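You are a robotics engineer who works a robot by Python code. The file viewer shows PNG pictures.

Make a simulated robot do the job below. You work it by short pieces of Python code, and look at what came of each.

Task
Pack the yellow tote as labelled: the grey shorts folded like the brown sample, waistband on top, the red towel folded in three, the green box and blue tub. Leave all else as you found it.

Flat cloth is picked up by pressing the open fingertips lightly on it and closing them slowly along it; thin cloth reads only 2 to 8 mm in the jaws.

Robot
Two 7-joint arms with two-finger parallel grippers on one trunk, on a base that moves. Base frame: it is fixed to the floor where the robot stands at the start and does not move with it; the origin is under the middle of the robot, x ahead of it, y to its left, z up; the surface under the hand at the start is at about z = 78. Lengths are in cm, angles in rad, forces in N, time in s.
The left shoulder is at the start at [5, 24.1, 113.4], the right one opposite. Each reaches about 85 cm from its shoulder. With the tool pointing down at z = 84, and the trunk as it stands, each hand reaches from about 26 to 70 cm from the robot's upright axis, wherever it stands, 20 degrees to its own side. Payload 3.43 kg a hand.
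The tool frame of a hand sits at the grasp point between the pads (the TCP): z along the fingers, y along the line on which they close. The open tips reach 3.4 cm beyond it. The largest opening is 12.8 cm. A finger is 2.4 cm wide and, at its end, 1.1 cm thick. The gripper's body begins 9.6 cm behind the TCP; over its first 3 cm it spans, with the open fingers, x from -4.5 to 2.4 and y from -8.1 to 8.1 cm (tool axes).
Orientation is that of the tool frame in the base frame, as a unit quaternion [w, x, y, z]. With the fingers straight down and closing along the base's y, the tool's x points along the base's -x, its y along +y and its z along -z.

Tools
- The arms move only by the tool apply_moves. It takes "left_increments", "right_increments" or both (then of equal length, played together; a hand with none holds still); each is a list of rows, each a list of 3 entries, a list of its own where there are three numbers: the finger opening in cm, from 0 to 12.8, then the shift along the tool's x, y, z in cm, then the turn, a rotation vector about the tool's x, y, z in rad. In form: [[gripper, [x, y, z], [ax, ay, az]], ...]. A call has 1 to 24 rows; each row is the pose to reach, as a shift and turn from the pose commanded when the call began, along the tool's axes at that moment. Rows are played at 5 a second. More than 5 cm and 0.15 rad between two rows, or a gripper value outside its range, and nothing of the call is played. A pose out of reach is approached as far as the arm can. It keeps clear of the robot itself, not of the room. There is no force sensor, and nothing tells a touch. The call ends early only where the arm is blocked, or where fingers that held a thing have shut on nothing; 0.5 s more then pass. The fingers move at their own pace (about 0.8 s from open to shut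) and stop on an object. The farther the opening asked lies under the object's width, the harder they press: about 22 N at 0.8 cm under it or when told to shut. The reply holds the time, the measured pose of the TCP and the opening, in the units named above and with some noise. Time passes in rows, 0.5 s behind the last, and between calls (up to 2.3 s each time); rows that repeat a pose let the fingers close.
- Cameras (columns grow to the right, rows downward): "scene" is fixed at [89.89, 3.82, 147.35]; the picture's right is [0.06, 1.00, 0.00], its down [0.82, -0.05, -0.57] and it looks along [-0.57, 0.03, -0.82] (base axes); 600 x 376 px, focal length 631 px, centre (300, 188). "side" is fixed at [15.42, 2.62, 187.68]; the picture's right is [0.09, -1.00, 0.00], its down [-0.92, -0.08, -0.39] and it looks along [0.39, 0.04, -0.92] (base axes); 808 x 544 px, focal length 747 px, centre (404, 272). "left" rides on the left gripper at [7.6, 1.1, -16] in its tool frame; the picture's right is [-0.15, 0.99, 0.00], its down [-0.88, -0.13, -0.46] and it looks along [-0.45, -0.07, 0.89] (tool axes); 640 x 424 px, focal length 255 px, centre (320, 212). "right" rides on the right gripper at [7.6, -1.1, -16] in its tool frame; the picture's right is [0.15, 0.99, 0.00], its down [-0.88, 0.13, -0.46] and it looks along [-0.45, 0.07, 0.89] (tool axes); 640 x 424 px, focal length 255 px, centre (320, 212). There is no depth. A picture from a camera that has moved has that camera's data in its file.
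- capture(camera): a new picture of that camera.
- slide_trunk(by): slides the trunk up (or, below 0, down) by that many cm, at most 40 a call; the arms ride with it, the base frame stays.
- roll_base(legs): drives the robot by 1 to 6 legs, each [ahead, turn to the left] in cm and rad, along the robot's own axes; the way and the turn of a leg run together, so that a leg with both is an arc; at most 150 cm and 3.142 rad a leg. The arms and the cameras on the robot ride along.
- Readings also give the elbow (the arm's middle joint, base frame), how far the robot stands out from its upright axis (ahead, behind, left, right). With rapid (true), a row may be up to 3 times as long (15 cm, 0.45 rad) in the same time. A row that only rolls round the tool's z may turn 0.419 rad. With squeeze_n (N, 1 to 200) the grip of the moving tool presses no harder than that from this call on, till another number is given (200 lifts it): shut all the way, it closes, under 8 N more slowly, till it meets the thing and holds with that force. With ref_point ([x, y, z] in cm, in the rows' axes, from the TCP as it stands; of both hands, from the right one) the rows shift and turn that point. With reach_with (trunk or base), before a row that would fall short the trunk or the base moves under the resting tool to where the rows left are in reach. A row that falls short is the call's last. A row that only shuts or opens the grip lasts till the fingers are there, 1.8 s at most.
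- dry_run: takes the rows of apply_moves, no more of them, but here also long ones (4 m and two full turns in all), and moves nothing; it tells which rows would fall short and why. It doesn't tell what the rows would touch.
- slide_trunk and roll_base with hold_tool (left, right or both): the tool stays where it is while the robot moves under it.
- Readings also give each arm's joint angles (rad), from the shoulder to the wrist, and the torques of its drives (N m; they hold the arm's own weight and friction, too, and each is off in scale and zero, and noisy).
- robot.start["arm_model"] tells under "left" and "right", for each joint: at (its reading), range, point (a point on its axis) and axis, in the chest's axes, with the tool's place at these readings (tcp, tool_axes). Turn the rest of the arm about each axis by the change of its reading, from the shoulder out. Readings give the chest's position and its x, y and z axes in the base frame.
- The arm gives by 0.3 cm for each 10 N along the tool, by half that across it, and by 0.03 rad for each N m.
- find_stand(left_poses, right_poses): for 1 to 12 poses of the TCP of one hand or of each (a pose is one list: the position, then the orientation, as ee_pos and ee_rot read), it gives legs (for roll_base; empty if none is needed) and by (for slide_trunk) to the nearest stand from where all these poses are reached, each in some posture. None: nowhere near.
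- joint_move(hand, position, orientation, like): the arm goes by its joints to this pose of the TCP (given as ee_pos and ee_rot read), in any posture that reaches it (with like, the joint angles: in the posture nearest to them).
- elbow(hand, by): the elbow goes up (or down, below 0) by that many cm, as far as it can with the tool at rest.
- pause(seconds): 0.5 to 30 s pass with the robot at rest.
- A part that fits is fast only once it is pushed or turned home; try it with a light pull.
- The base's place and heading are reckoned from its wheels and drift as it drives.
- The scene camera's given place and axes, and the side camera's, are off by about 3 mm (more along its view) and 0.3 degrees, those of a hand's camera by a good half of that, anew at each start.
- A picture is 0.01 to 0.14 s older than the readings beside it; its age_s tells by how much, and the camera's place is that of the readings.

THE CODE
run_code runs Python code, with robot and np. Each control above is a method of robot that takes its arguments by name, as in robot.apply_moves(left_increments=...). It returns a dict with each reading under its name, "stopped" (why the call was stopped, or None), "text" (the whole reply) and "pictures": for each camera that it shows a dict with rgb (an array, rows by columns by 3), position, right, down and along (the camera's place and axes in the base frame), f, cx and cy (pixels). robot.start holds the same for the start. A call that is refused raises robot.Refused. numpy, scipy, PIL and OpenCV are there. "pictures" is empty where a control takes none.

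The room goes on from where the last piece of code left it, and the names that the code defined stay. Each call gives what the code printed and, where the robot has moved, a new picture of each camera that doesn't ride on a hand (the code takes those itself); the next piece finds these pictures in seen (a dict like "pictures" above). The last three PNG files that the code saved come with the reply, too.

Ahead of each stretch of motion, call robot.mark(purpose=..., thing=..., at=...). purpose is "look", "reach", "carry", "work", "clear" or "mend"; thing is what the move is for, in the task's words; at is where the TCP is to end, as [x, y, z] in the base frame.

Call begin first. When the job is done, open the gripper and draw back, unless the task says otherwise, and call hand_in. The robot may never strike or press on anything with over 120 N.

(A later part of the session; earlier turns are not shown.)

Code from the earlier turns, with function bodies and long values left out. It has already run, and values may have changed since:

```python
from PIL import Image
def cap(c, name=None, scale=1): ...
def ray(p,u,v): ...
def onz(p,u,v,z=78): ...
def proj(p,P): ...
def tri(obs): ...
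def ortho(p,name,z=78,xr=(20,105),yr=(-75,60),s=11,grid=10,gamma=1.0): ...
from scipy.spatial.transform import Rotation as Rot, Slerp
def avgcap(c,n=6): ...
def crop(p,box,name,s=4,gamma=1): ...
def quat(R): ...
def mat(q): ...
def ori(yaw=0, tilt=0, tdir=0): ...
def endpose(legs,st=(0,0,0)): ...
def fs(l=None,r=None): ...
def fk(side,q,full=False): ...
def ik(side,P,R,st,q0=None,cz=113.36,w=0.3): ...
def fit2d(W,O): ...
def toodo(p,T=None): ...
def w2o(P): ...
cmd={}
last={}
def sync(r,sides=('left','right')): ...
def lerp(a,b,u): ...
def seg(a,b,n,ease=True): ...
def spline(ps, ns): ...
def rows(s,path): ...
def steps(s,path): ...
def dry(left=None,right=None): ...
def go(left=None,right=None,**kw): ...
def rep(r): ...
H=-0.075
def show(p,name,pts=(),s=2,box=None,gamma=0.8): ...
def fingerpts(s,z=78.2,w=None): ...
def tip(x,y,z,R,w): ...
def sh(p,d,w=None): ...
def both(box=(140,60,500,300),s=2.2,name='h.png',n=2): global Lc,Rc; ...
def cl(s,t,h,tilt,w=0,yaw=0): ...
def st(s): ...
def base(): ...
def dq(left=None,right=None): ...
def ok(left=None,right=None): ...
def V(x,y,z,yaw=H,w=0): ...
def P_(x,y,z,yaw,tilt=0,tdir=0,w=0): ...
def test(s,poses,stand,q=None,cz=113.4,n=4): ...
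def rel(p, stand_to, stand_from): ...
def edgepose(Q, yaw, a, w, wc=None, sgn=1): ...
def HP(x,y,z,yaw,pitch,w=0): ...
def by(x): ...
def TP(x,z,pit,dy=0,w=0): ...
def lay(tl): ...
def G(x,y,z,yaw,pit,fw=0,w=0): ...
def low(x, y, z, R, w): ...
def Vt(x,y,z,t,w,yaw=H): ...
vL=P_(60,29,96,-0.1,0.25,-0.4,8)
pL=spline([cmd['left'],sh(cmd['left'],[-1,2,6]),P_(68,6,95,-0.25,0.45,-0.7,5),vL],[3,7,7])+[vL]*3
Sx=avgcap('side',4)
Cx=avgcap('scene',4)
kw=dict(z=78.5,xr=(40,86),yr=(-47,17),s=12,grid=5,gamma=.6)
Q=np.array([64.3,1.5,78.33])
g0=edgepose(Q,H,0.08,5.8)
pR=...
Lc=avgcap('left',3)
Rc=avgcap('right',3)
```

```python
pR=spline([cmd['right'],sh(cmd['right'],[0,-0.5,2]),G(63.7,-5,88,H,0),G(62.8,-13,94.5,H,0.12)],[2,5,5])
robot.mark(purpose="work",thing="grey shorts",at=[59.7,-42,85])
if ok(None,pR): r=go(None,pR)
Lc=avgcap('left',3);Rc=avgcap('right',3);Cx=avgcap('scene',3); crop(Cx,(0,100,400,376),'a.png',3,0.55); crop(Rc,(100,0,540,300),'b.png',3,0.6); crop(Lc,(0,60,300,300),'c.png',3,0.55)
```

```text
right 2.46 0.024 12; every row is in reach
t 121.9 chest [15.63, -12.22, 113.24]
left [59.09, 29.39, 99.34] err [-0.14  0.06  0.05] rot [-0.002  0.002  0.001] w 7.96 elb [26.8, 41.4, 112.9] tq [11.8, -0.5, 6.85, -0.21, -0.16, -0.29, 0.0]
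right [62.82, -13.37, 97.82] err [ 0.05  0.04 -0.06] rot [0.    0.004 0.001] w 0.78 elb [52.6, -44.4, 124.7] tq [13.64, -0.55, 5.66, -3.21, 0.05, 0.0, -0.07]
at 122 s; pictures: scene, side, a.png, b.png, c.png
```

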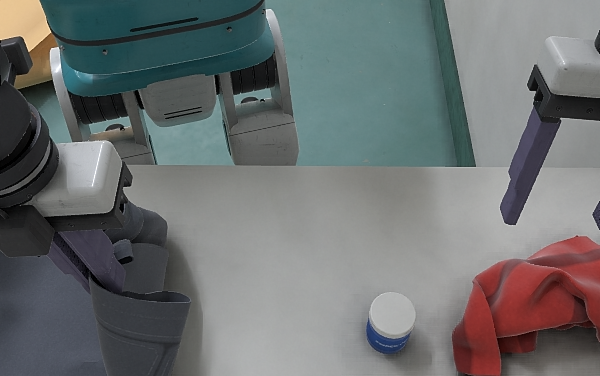

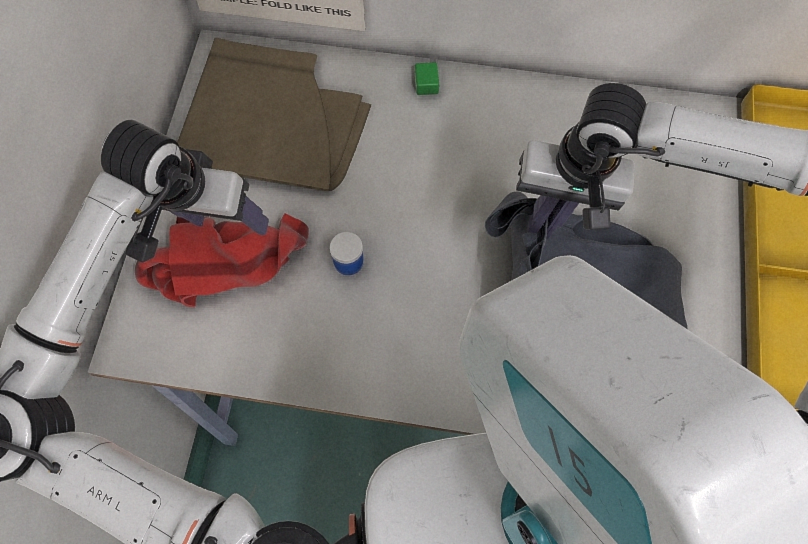

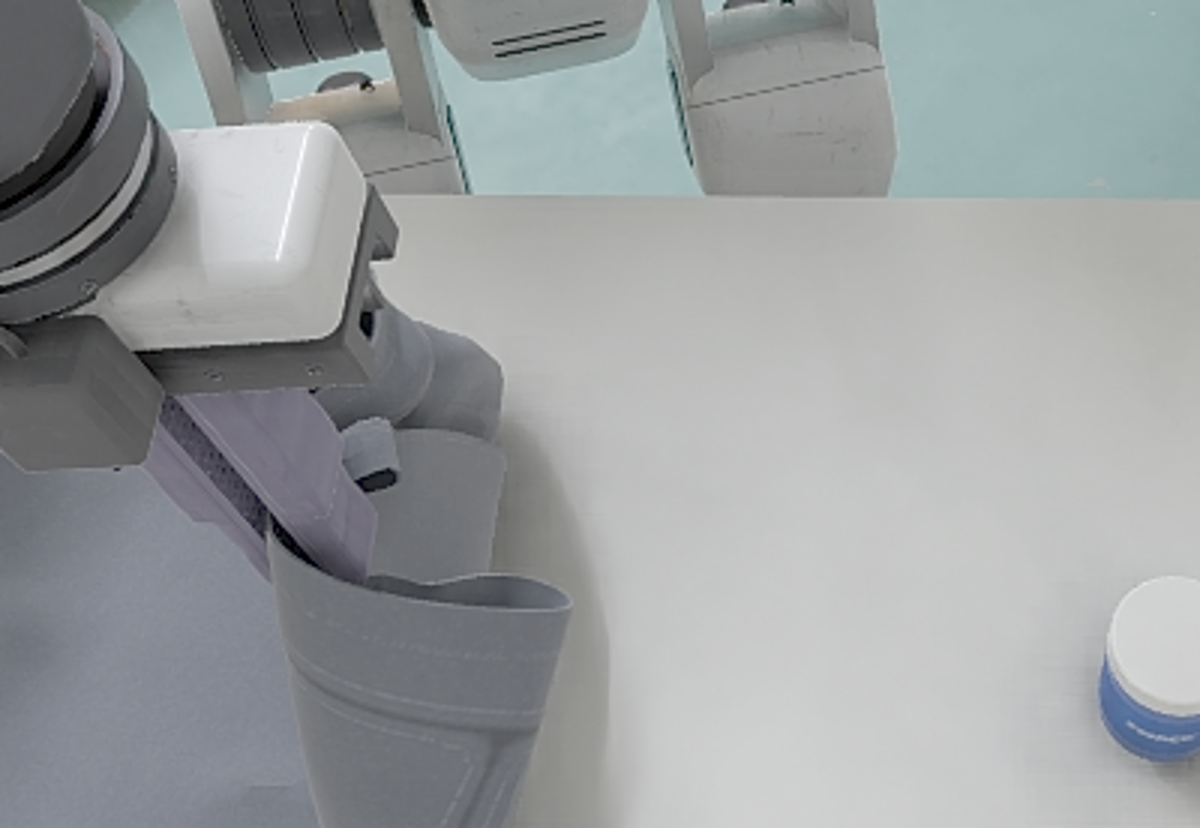

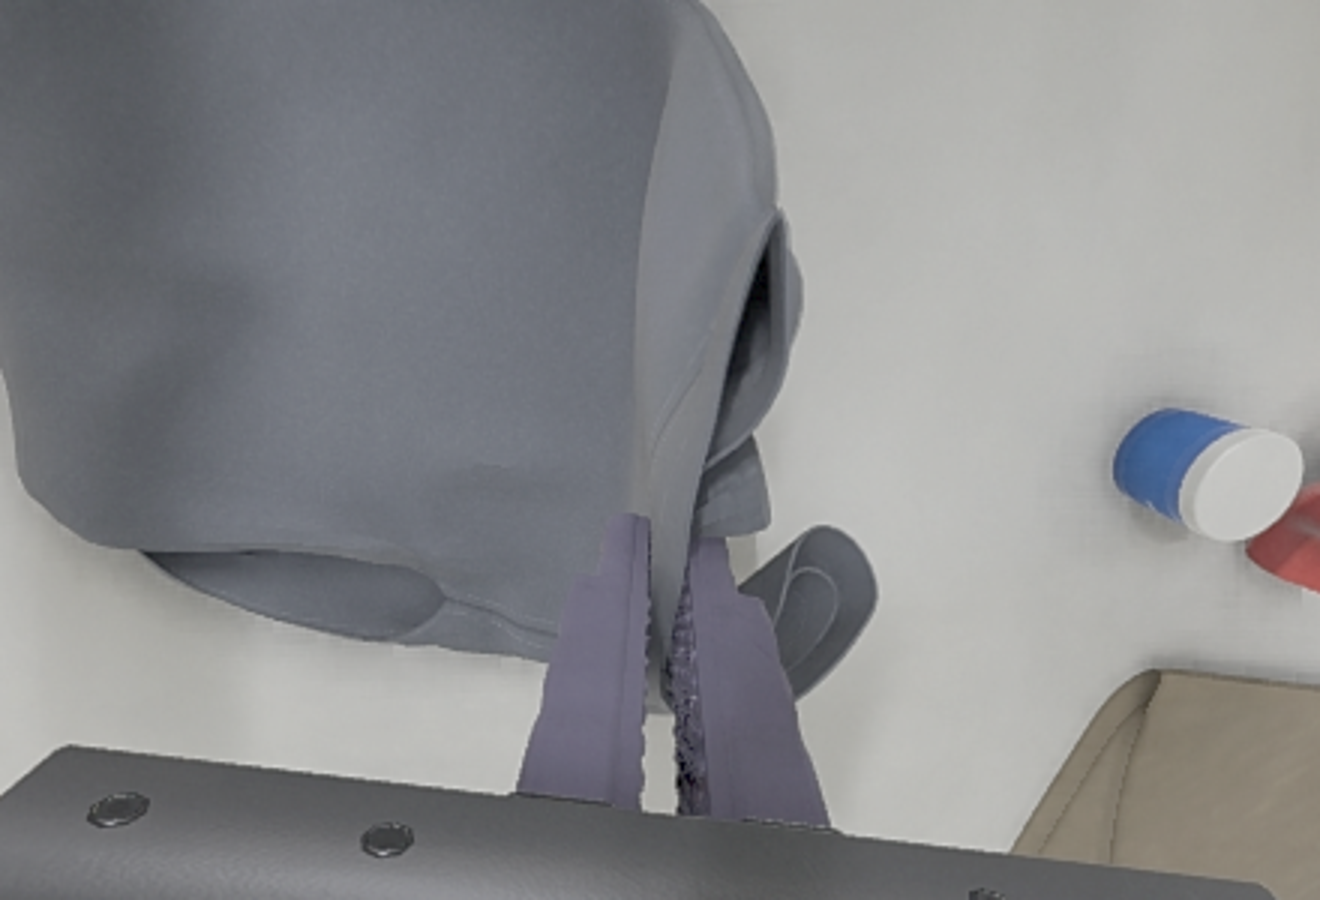

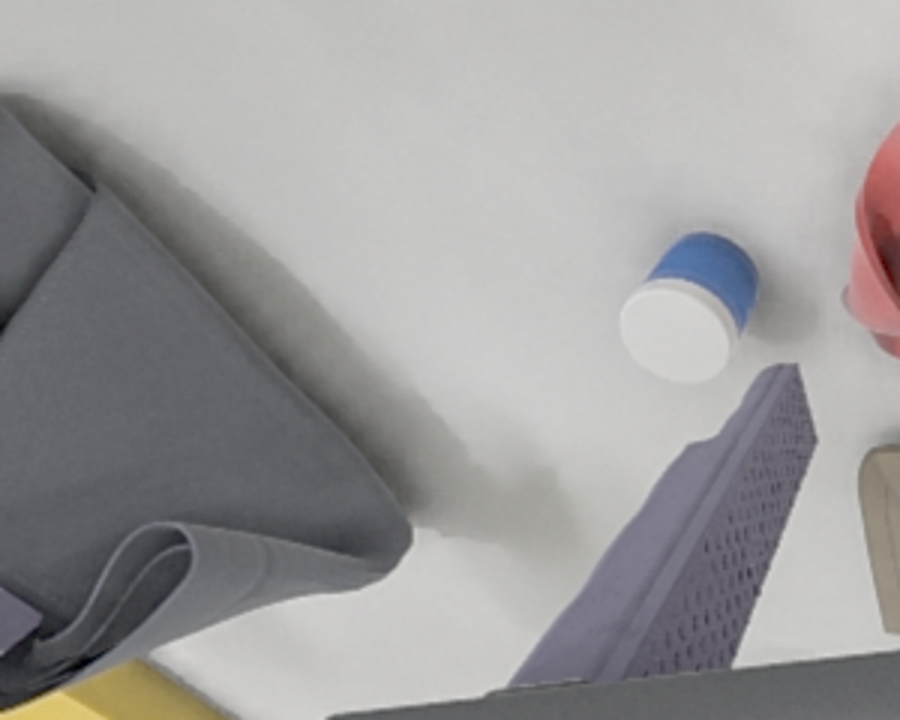

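```python
pR=spline([cmd['right'],G(62,-22,96,H,0.3),G(60.8,-33,89,H,0.55),G(60,-40,82.3,H,0.75)],[4,6,6])
if ok(None,pR): r=go(None,pR)
Lc=avgcap('left',3);Rc=avgcap('right',3);Cx=avgcap('scene',3);Sx=avgcap('side',3); crop(Rc,(0,0,640,300),'b.png',2.4,0.6)
```

```text
right 2.66 0.045 16; right hand would fall short: row 16 (row 16: joint 3, 7 at its end (1 is at the shoulder); short by 0.4 cm and 0.017 rad; another posture of the arm reaches the last pose; with reach_with the robot looks for a place from which the rows are in reach)
at 122 s; pictures: scene, side, b.png
```

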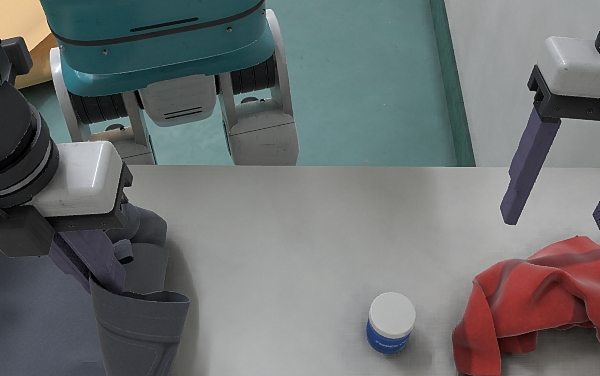

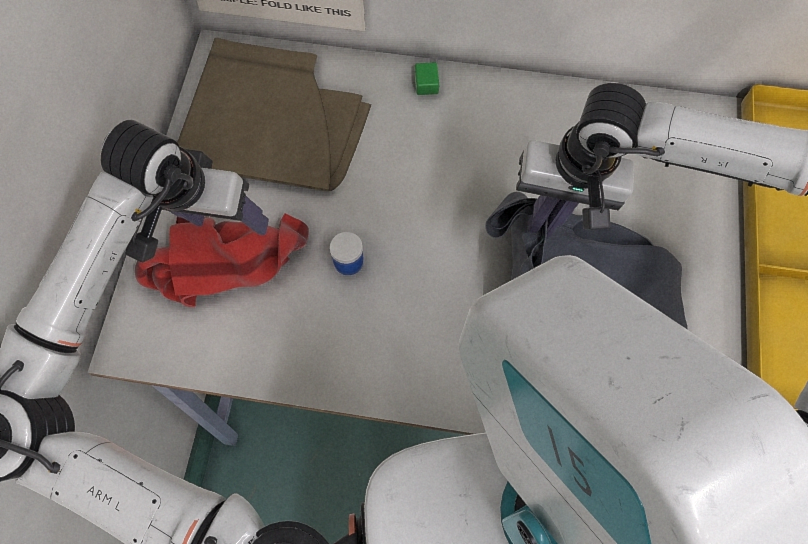

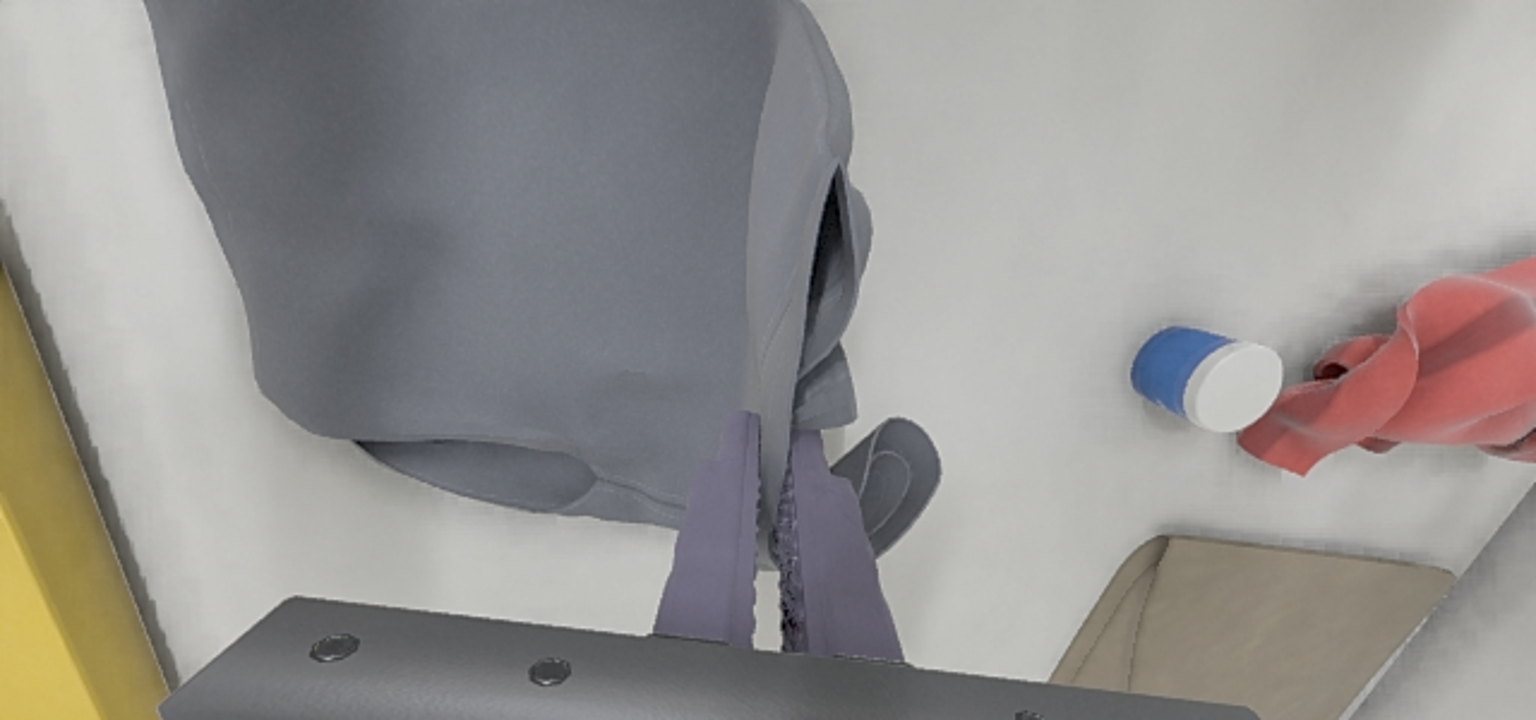

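```python
print(onz(toodo(Cx),167,247,80),onz(toodo(Cx),166,225,80))
pR=spline([cmd['right'],G(62,-22,96,H,0.28),G(60.8,-33,89,H,0.5),G(60,-39.5,82.5,H-0.1,0.62)],[4,6,6])
if ok(None,pR): r=go(None,pR)
Lc=avgcap('left',3);Rc=avgcap('right',3);Cx=avgcap('scene',3);Sx=avgcap('side',3); crop(Rc,(0,0,640,300),'b.png',2.4,0.6)
```

```text
[ 51.08388832 -11.28888078  80.        ] [ 47.92217968 -11.57744641  80.        ]
right 2.64 0.04 16; every row is in reach
t 126.0 chest [15.62, -12.22, 113.1]
left [59.09, 29.38, 99.38] err [-0.14  0.05  0.09] rot [-0.003  0.     0.001] w 7.96 elb [26.8, 41.4, 112.8] tq [12.04, -0.87, 6.74, -0.76, 0.0, -0.41, 0.07]
right [59.74, -41.47, 85.25] err [ 0.08 -0.02 -0.02] rot [ 0.002 -0.001  0.   ] w 0.75 elb [30.1, -65.5, 111.8] tq [4.94, -2.53, 5.06, 0.18, 0.6, -0.34, 0.01]
at 126 s; pictures: scene, side, b.png
```

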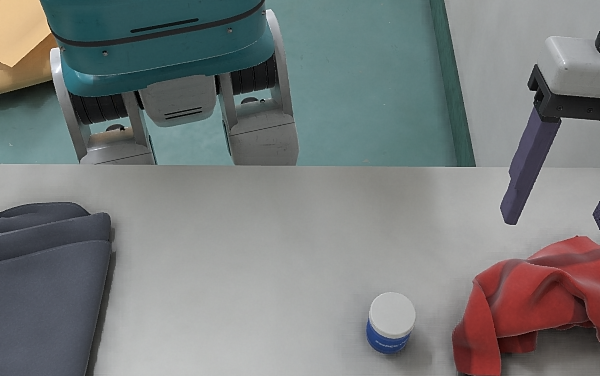

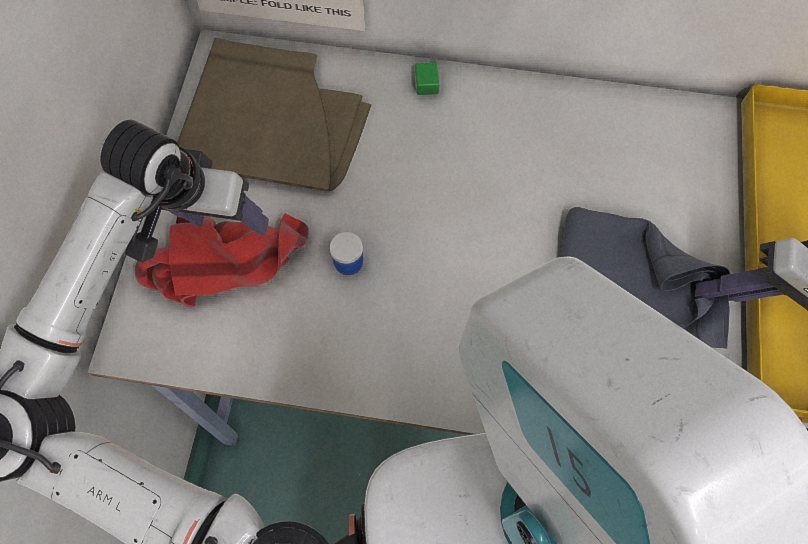

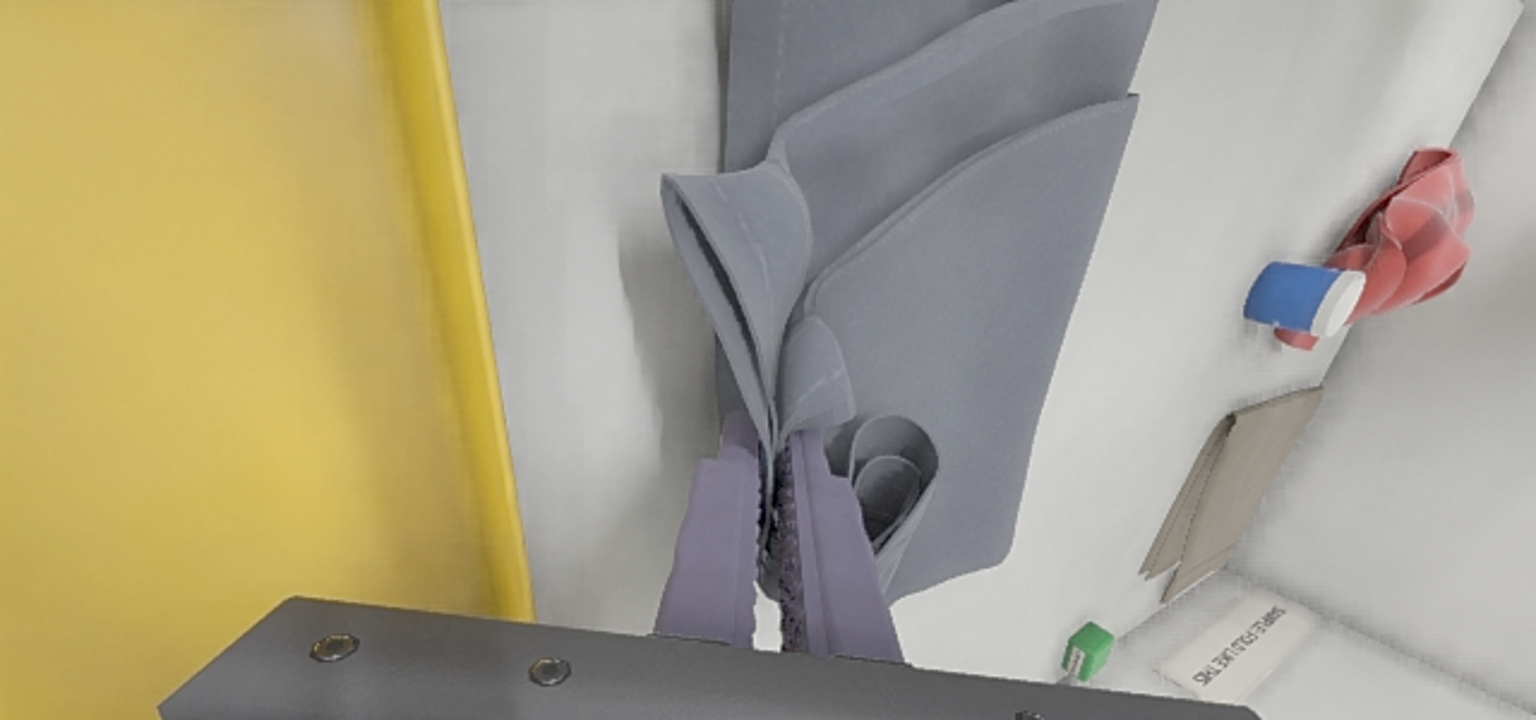

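```python
a=cmd['right']
b=G(60,-40.2,82.0,H-0.1,0.62,0,3.5); c=G(60,-44,85.2,H-0.1,0.6,0,4); d=G(62,-41,93,H-0.1,0.25,0,6); e=V(63,-33,95,H,6)
pR=spline([a,b,c,d,e],[3,3,4,4])
robot.mark(purpose="clear",thing="grey shorts",at=np.round(e[0],1).tolist())
if ok(None,pR): r=go(None,pR)
Rc=avgcap('right',4);Sx=avgcap('side',4);Cx=avgcap('scene',4)
kw=dict(z=80,xr=(40,80),yr=(-52,-12),s=13,grid=5,gamma=.6)
Image.fromarray(np.hstack([np.array(ortho(p,None,**kw)) for p in (toodo(Sx),Rc,toodo(Cx))])).save('a.png')
crop(Rc,(100,0,540,290),'b.png',3.2,0.6)
```

```text
right 2.79 0.088 14; every row is in reach
t 129.3 chest [15.61, -12.25, 113.25]
left [59.09, 29.34, 99.37] err [-0.14  0.01  0.08] rot [-0.001  0.     0.001] w 7.96 elb [26.8, 41.4, 112.9] tq [11.34, 0.57, 6.72, -0.33, 0.08, -0.4, 0.03]
right [62.98, -33.04, 98.34] err [-0.02 -0.04 -0.06] rot [-0.004  0.002  0.003] w 6.03 elb [45.7, -57.4, 119.7] tq [10.18, -3.43, 6.0, -2.06, 0.09, -0.07, -0.13]
at 129 s; pictures: scene, side, a.png, b.png
```

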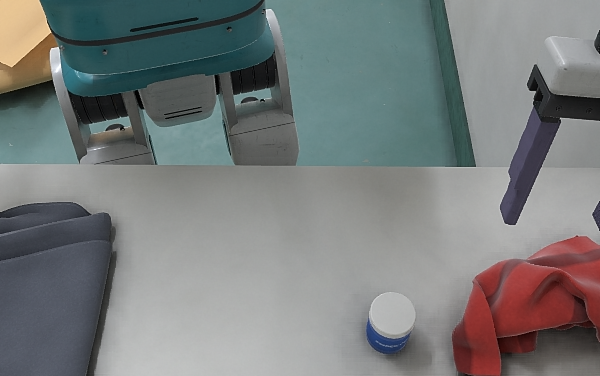

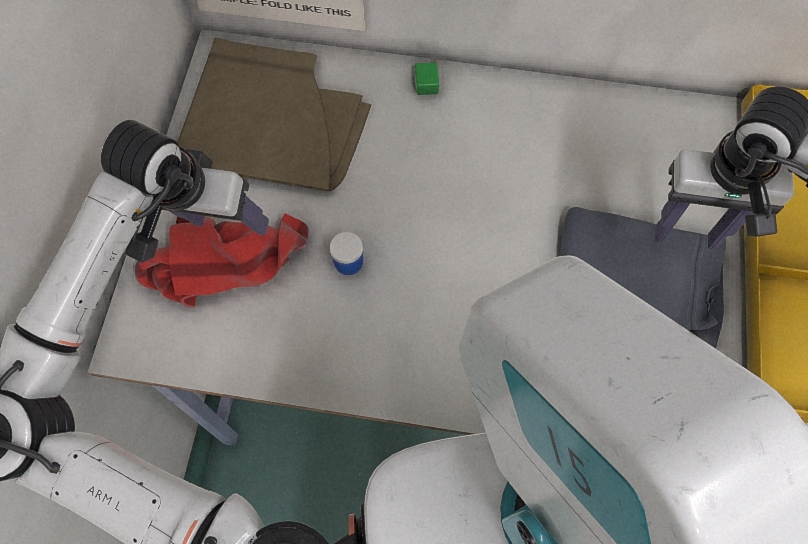

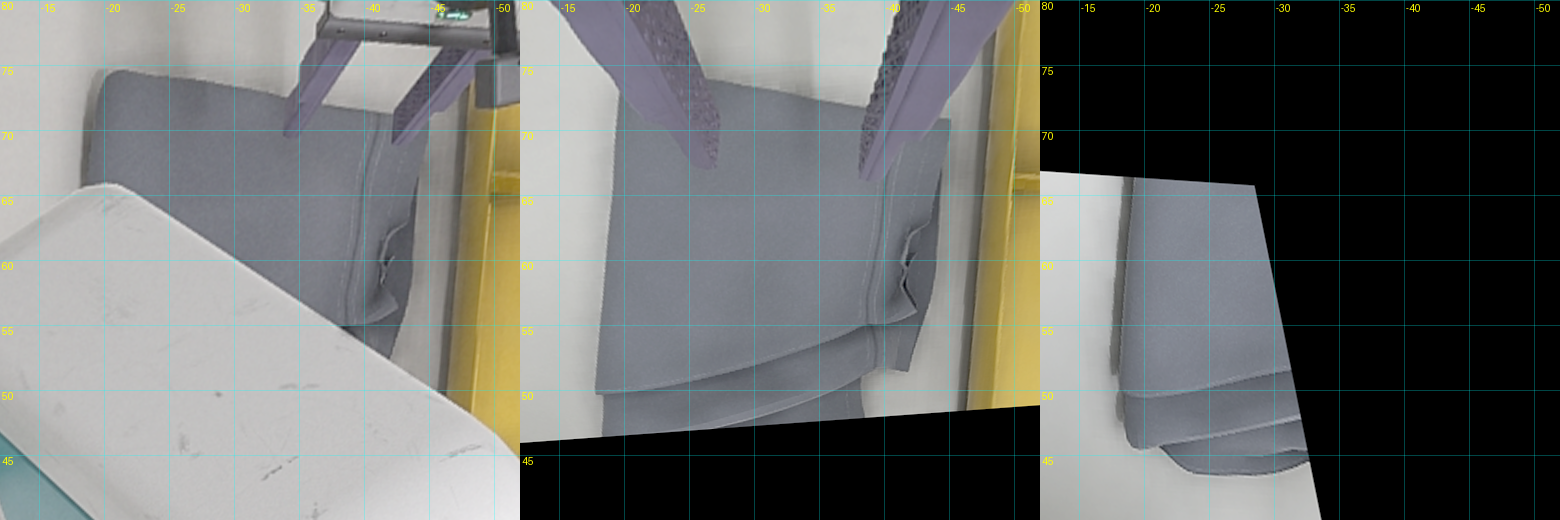

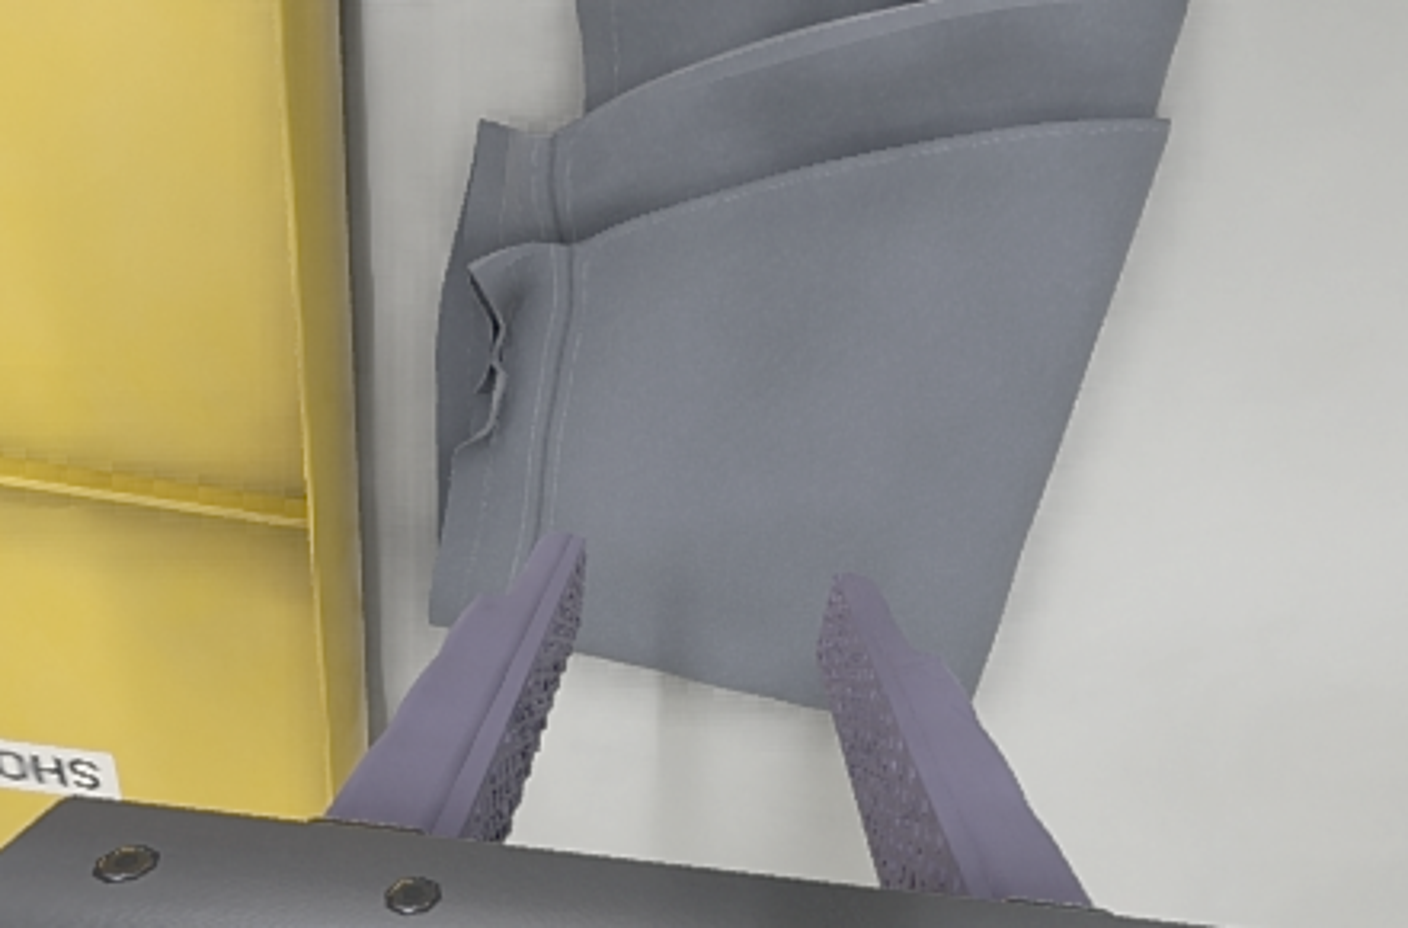

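```python
S2=(15.6,-12.2,-0.25); S3=(13.5,-66,-0.07)
def EP(x,y,z,nrm,pitch,flip,w=0):
    # closing along azimuth nrm (the fold's outward normal); fingers lean by pitch toward the packet (-nrm)
    R=ori(nrm-np.pi/2+(np.pi if flip else 0),pitch,nrm+np.pi)
    return (np.array([x,y,z],float)-3.4*R[:,2],R,w)
N0=np.pi/2-0.08; N1=np.pi-0.072
for s,xx,yy in(('left',71.5,+9.7),('right',52,-9.7)):
  for flip in (0,1):
    print(s,flip)
    q0=np.array(last[s+'_joint angles']); 
    if flip: q0[6]+=np.pi
    q=test(s,[EP(xx,-20,79,N0,0.15,flip),EP(xx-1,-26,108,N0+0.1,0.15,flip),rel(EP(13.5+48,-69+yy,110,N1,0.4,flip),S3,S2)],S2,q0)
    q=test(s,[EP(13.5+48,-69+yy,110,N1,0.4,flip),EP(95,-72+yy,104,N1,0.85,flip),EP(72,-70+yy,81,N1,0.9,flip)],S3,q)
```

```text
left 0
   [ 72. -19.  82.] [ 1.31  0.31 -1.38  1.18 -1.77  1.45 -2.12] 0.0 [ 56.6   9.9 106. ]
   [ 70. -25. 111.] [ 1.84 -0.01 -1.21  0.73 -1.57  1.87 -2.07] 0.0 [ 54.6   0.4 122.2]
   [ 63. -14. 113.] [ 1.82  0.47 -1.14  1.81 -1.63  1.95 -0.27] 0.0 [ 56.   15.1 121.1]
   [ 60. -59. 113.] [ 1.82  0.47 -1.14  1.81 -1.63  1.95 -0.27] 0.0 [ 48.4 -31.9 121.1]
   [ 92. -62. 106.] [ 1.66  0.11 -1.4   0.75 -2.18  1.08 -0.85] 0.0 [ 51.1 -43.1 116.4]
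   [ 69. -60.  83.] [ 1.34  0.53 -1.83  1.92 -2.83  1.32  0.16] 0.0 [ 48.  -30.2 106.6]
left 1
   [ 72. -19.  82.] [ 1.31  0.31 -1.38  1.18 -1.77  1.45  1.02] 0.0 [ 56.6   9.9 106. ]
   [ 70. -25. 111.] [ 1.84 -0.01 -1.21  0.73 -1.57  1.87  1.08] 0.0 [ 54.6   0.4 122.2]
   [ 63. -14. 113.] [ 1.82  0.47 -1.14  1.81 -1.63  1.95  2.87] 0.0 [ 56.1  15.1 121.1]
   [ 60. -59. 113.] [ 1.82  0.47 -1.14  1.81 -1.63  1.95  2.87] 0.0 [ 48.4 -31.9 121.1]
   [ 92. -62. 106.] [ 1.66  0.11 -1.4   0.75 -2.18  1.08  2.3 ] 0.0 [ 51.1 -43.1 116.4]
   [ 69. -60.  83.] [ 1.09  0.56 -1.47  1.91 -2.83  1.37  2.97] 2.09 [ 45.4 -29.2 100.9]
right 0
   [ 52. -19.  82.] [ 1.62  0.04 -1.87  1.67 -1.56  1.42 -1.68] 0.0 [ 44.7 -43.7 114.5]
   [ 51. -25. 111.] [ 2.07  0.24 -1.46  1.63 -1.12  1.89 -1.97] 0.0 [ 38.9 -48.8 128.3]
   [ 59. -33. 113.] [ 2.02  0.44 -1.41  2.   -1.57  1.77 -2.97] 8.98 [ 36.7 -54.3 126.1]
   [ 60. -79. 113.] [ 2.02  0.44 -1.41  2.   -1.57  1.77 -2.97] 8.98 [  41.8 -103.7  126.1]
   [ 92. -82. 106.] [ 2.11  0.07 -2.54  1.21 -2.    0.51 -2.97] 7.96 [ 44.1 -93.5 127.8]
   [ 69. -80.  83.] [ 1.88  0.16 -2.5   1.87 -2.61  1.02 -2.37] 0.0 [ 46.3 -96.2 121.4]
right 1
   [ 52. -19.  82.] [ 1.62  0.04 -1.87  1.67 -1.56  1.42  1.46] 0.0 [ 44.7 -43.7 114.5]
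   [ 51. -25. 111.] [ 2.07  0.24 -1.46  1.63 -1.12  1.89  1.18] 0.0 [ 38.9 -48.8 128.3]
   [ 59. -33. 113.] [ 2.01  0.49 -1.4   1.75 -1.51  1.75 -0.3 ] 0.0 [ 36.1 -55.5 125.7]
   [ 60. -79. 113.] [ 2.01  0.49 -1.4   1.75 -1.51  1.75 -0.3 ] 0.0 [  41.4 -104.9  125.7]
   [ 92. -82. 106.] [ 1.72  0.05 -1.59  0.6  -1.97  0.98 -0.89] 0.0 [ 47.5 -92.3 118.1]
   [ 69. -80.  83.] [ 1.35  0.51 -1.83  1.87 -2.81  1.29  0.15] 0.0 [  43.  -105.7  106.9]
at 129 s; pictures: none, as the robot has not moved
```

```python
Sb=Sx
robot.mark(purpose="reach",thing="grey shorts",at=[52.3,-20,82.5])
r=robot.roll_base(legs=[[-2,-0.45]]); sync(r); print(r['text'])
def EP(x,y,z,nrm,pitch,flip,lean=0,w=0):
    # lean>0: the wrist leans toward azimuth nrm-90deg (the far, later the left, end of the fold)
    R=ori(nrm-np.pi/2+(np.pi if flip else 0),pitch,nrm+np.pi)
    t=np.array([np.sin(nrm),-np.cos(nrm),0]); ax=np.cross(-R[:,2],t)
    R=Rot.from_rotvec(ax*lean).as_matrix()@R
    return (np.array([x,y,z],float)-3.4*R[:,2],R,w)
print(EP(0,0,0,N0,0.15,0,0.18)[1][:,2])
def turnpath(a,b,n,via=None):
    # position eased, orientation through an optional middle pose
    return spline([a]+([via] if via else [])+[b],[n//2,n-n//2] if via else [n])
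gL=EP(71.5,-21,86,N0,0.15,0,0.18,6.5); gR=EP(52.3,-19.5,86,N0,0.15,1,-0.18,6.5)
print(np.round(cmd['right'][0],1),np.round(cmd['left'][0],1))
mid=V(52,-36,93,-1.85,6.5)
pR=turnpath(cmd['right'],gR,20,mid); pL=[cmd['left']]*4+seg(cmd['left'],gL,16)
ok(pL,pR)
```

```text
t: 131.1
left_ee_pos: [70.92, 5.88, 99.34]
left_ee_rot: [0.104, 0.272, 0.954, -0.069]
left_width: 7.96
left_joint angles: [1.51, 1.061, -1.204, 1.684, -1.567, 1.635, -2.824]
left_joint torques: [11.16, -0.59, 7.3, 0.48, 0.08, -0.44, -0.01]
left_elbow: [47.3, 30.9, 112.9]
right_ee_pos: [46.89, -51.81, 98.37]
right_ee_rot: [-0.001, 0.265, 0.964, 0.001]
right_width: 6.03
right_joint angles: [1.998, 1.068, -1.815, 1.901, -1.335, 1.63, -2.047]
right_joint torques: [9.7, -4.06, 5.75, -2.36, 0.02, 0.16, -0.02]
right_elbow: [20.5, -66.1, 119.7]
trunk travel left (down, up): [-30.4, 9.7]
robot x, y, heading: [13.71, -12.3, -0.249]
stands out: [54.0, 28.0, 57.0, 57.0]
chest position: [13.54, -12.2, 113.25]
chest axes: [[0.9676, -0.2525, 0.0], [0.2525, 0.9676, -0.0002], [0.0001, 0.0002, 1.0]]
[-0.19020634 -0.13224645 -0.97279619]
[ 46.9 -51.8  98.4] [70.9  5.9 99.3]
left 2.2 0.047 20; right 2.0 0.137 20; every row is in reach
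at 131 s; pictures: scene, side
```

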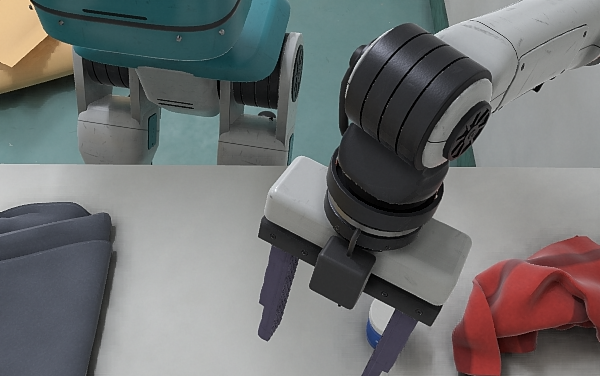

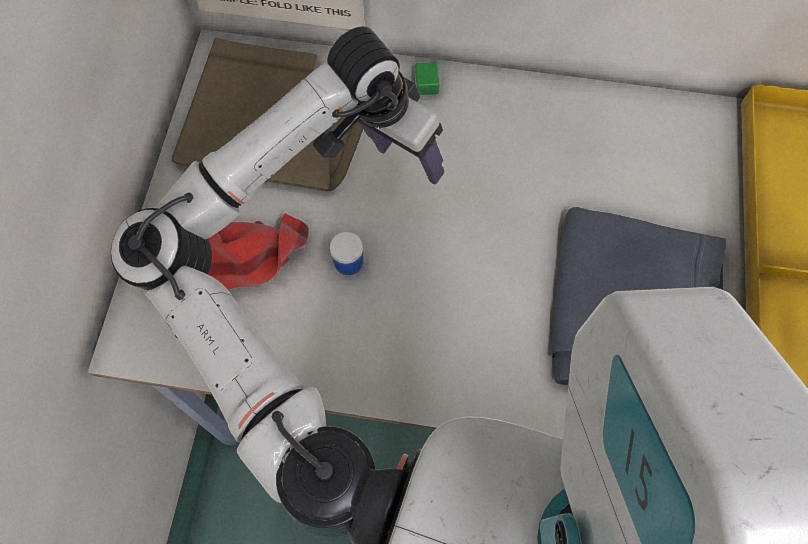

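```python
Sb=avgcap('side',5);Cb=avgcap('scene',4); Rb=avgcap('right',3); Lb=avgcap('left',3)
r=go(pL,pR)
Lc=avgcap('left',3);Rc=avgcap('right',3)
kw=dict(z=79.5,xr=(40,80),yr=(-40,-10),s=13,grid=5,gamma=.6)
Image.fromarray(np.hstack([np.array(ortho(p,None,**kw)) for p in (toodo(Sb),toodo(Cb),Lc,Rc)])).save('a.png')
both((0,0,640,330),1.25)
print(onz(Rb,0,0),onz(Lb,0,0)); crop(Lb,(0,0,640,330),'b.png',2,0.7)
```

```text
t 136.3 chest [13.53, -12.23, 113.3]
left [72.12, -20.62, 89.35] err [-0.03 -0.07  0.04] rot [-0.     0.001 -0.001] w 6.55 elb [54.7, 3.0, 110.8] tq [17.25, -1.11, 4.28, 0.87, 0.2, -0.03, 0.01]
right [51.79, -18.97, 89.37] err [ 0.06 -0.02  0.06] rot [ 0.    -0.001  0.   ] w 6.34 elb [40.6, -41.4, 125.2] tq [12.16, 4.08, 4.89, -3.37, -0.19, 0.25, 0.01]
[ 18.68346925 -78.86717981  78.        ] [ 39.74295644 -14.61519054  78.        ]
at 136 s; pictures: scene, side, a.png, h.png, b.png
```

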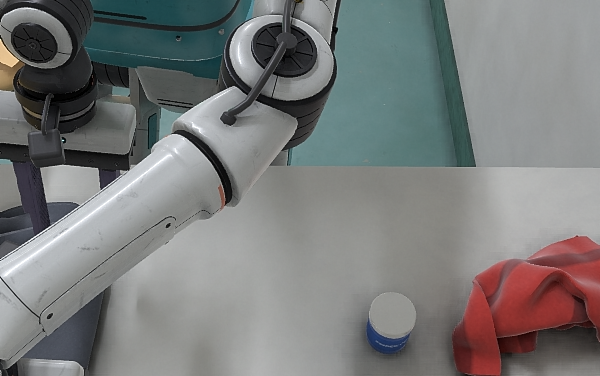

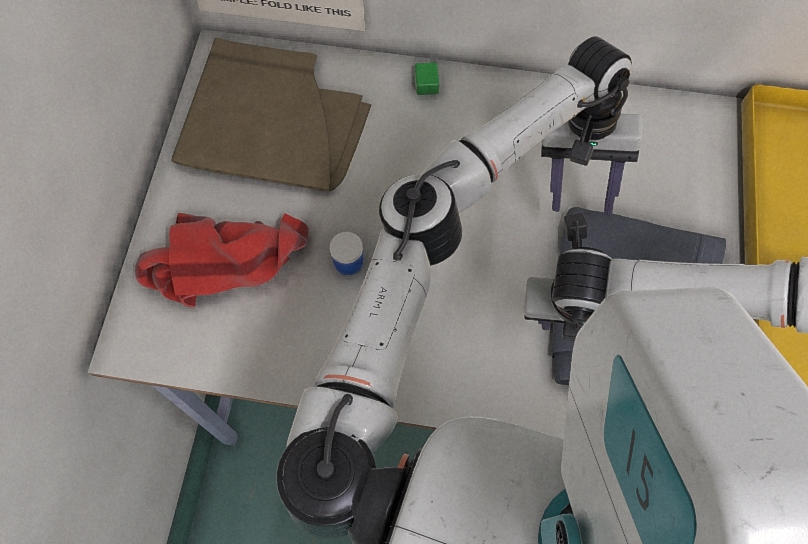

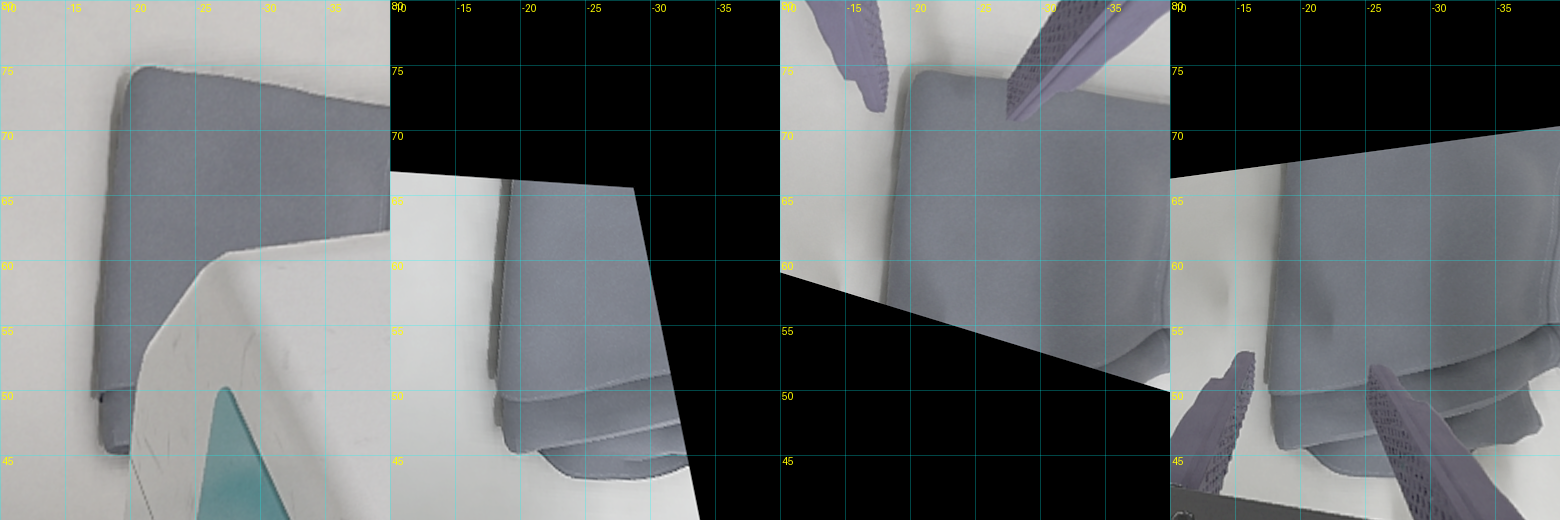

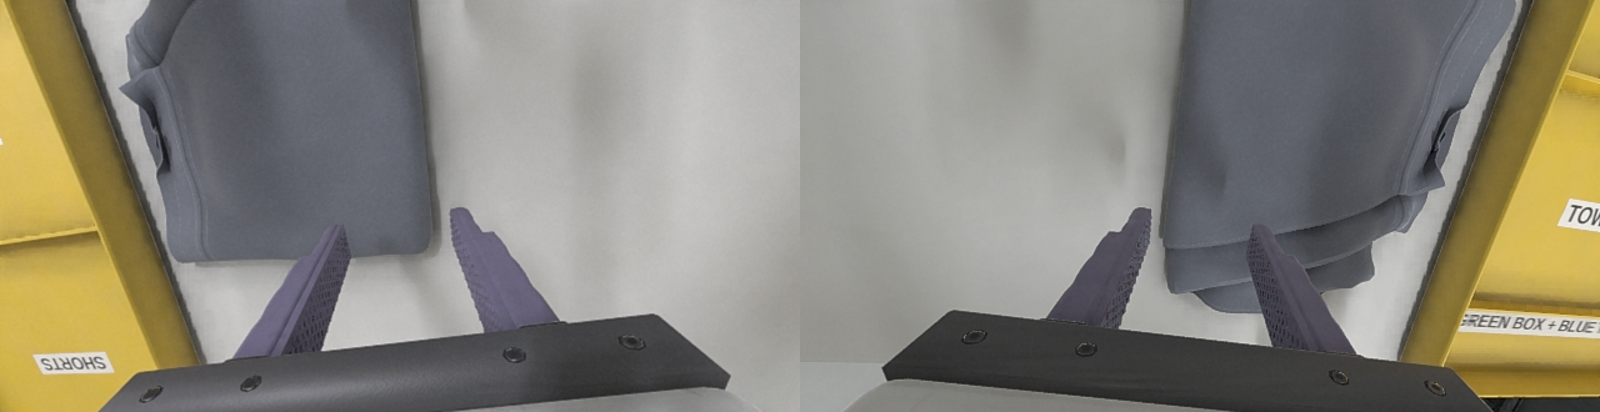

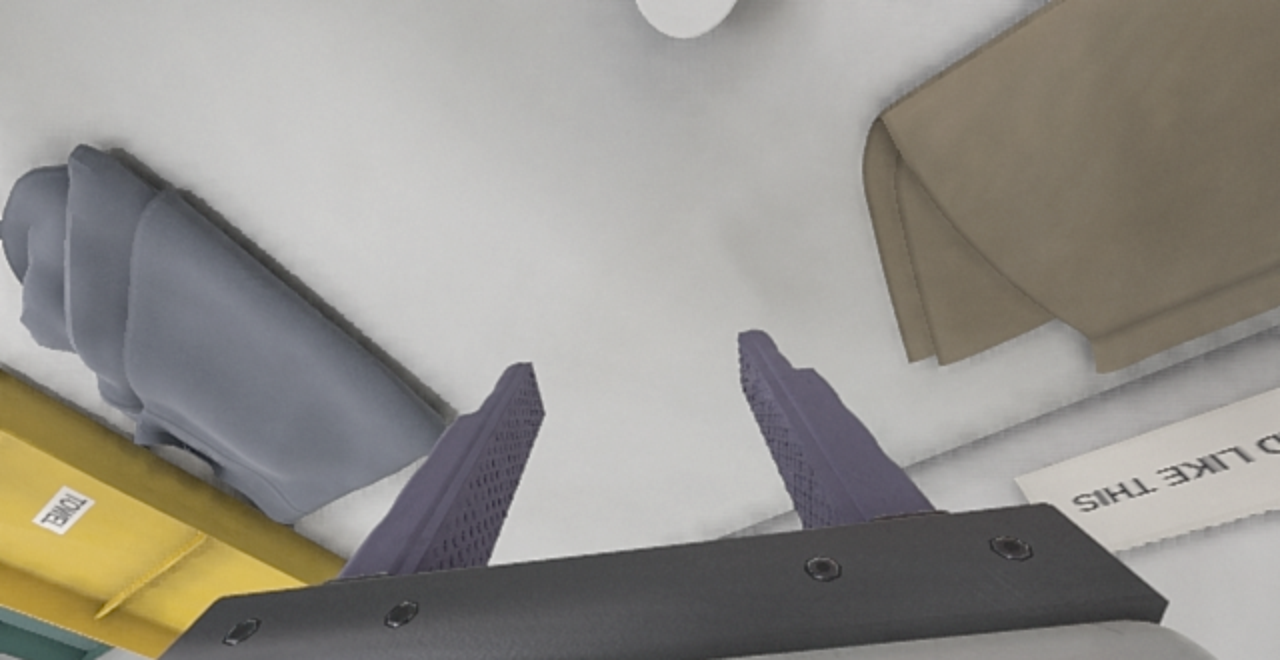

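```python
def NP(Q,nrm,pitch,flip,lean,w,wc=None):
    R=EP(0,0,0,nrm,pitch,flip,lean)[1]; sg=-1 if flip else 1
    return (np.array(Q,float)+sg*(w/2)*R[:,1]-3.4*R[:,2],R,w if wc is None else wc)
QL=np.array([70.8,-19.3-4.7,79.2]); QR=np.array([52.3,-17.9-4.7,79.2])
gL=NP(QL,N0,0.185,0,0.18,5.5); gR=NP(QR,N0,0.185,1,-0.18,5.5)
pL=spline([cmd['left'],sh(gL,[0,0,3.5]),gL],[3,5]); pR=spline([cmd['right'],sh(gR,[0,0,3.5]),gR],[3,5])
if ok(pL,pR): r=go(pL,pR)
both((160,60,480,280),2.5)
```

```text
left 1.47 0.012 8; right 1.46 0.012 8; every row is in reach
t 138.2 chest [13.46, -12.23, 113.2]
left [71.6, -20.85, 82.21] err [-0.07 -0.11  0.23] rot [-0.004  0.002 -0.004] w 5.46 elb [54.2, 3.5, 107.0] tq [15.13, -0.24, 3.37, 0.58, -0.31, -0.1, 0.24]
right [51.94, -19.32, 82.16] err [-0.02 -0.08  0.18] rot [ 0.005 -0.001  0.001] w 5.51 elb [42.1, -39.2, 121.5] tq [10.09, 1.85, 4.15, -2.37, -0.2, -0.09, 0.09]
at 138 s; pictures: scene, side, h.png
```

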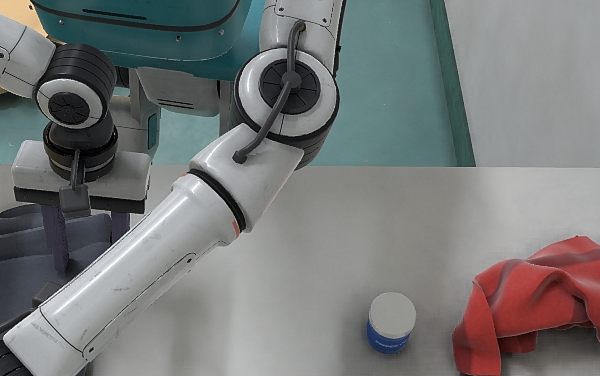

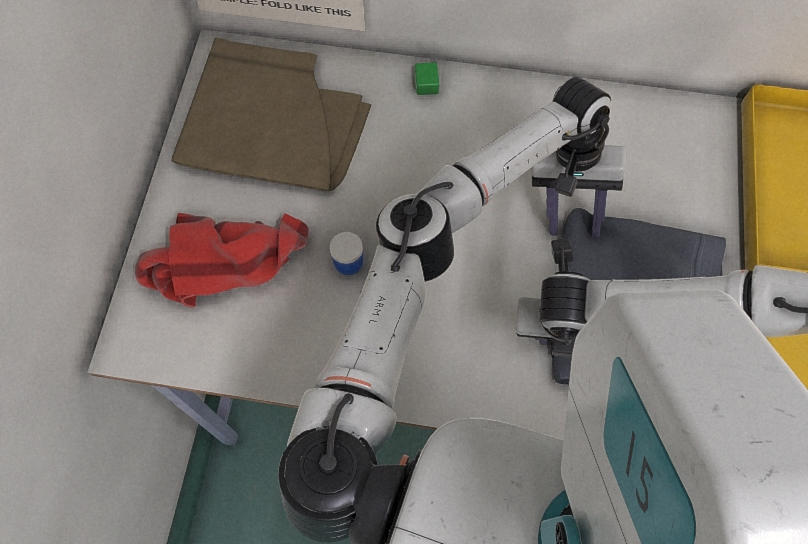

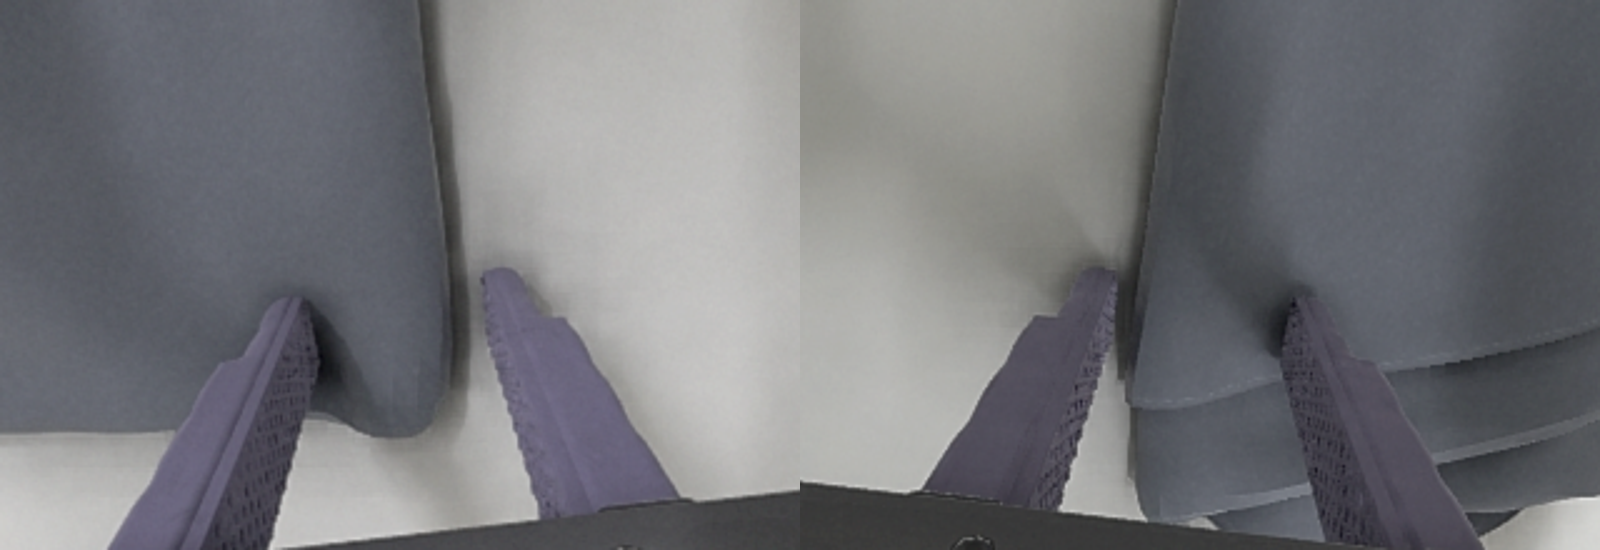

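```python
ws=np.linspace(5.5,1.7,9)[1:]
def closing(Q,flip,lean):
    p=[NP(Q-[0,0,0.05],N0,0.185+0.1*(i+1)/8,flip,lean,min(5.5,w+0.3),w) for i,w in enumerate(ws)]
    return p+[sh(p[-1],[0,-0.1,0],0.7),sh(p[-1],[0,-0.1,0],0),sh(p[-1],[0,-0.1,0],0)]
pL=closing(QL,0,0.18); pR=closing(QR,1,-0.18)
if ok(pL,pR): r=go(pL,pR)
both((160,60,480,280),2.5)
```

```text
left 0.2 0.013 11; right 0.2 0.013 11; every row is in reach
t 141.3 chest [13.44, -12.18, 113.19]
left [71.47, -22.22, 82.47] err [-0.09  0.03  0.39] rot [-0.001  0.004 -0.004] w 0.99 elb [54.2, 4.2, 106.4] tq [14.43, -1.64, 2.88, 0.05, -0.42, -0.88, 0.07]
right [51.95, -20.69, 82.32] err [0.1  0.07 0.24] rot [ 0.002 -0.003  0.002] w 1.27 elb [42.1, -37.9, 121.6] tq [9.82, 3.18, 3.11, -0.27, 0.67, 0.97, -0.06]
at 141 s; pictures: scene, side, h.png
```

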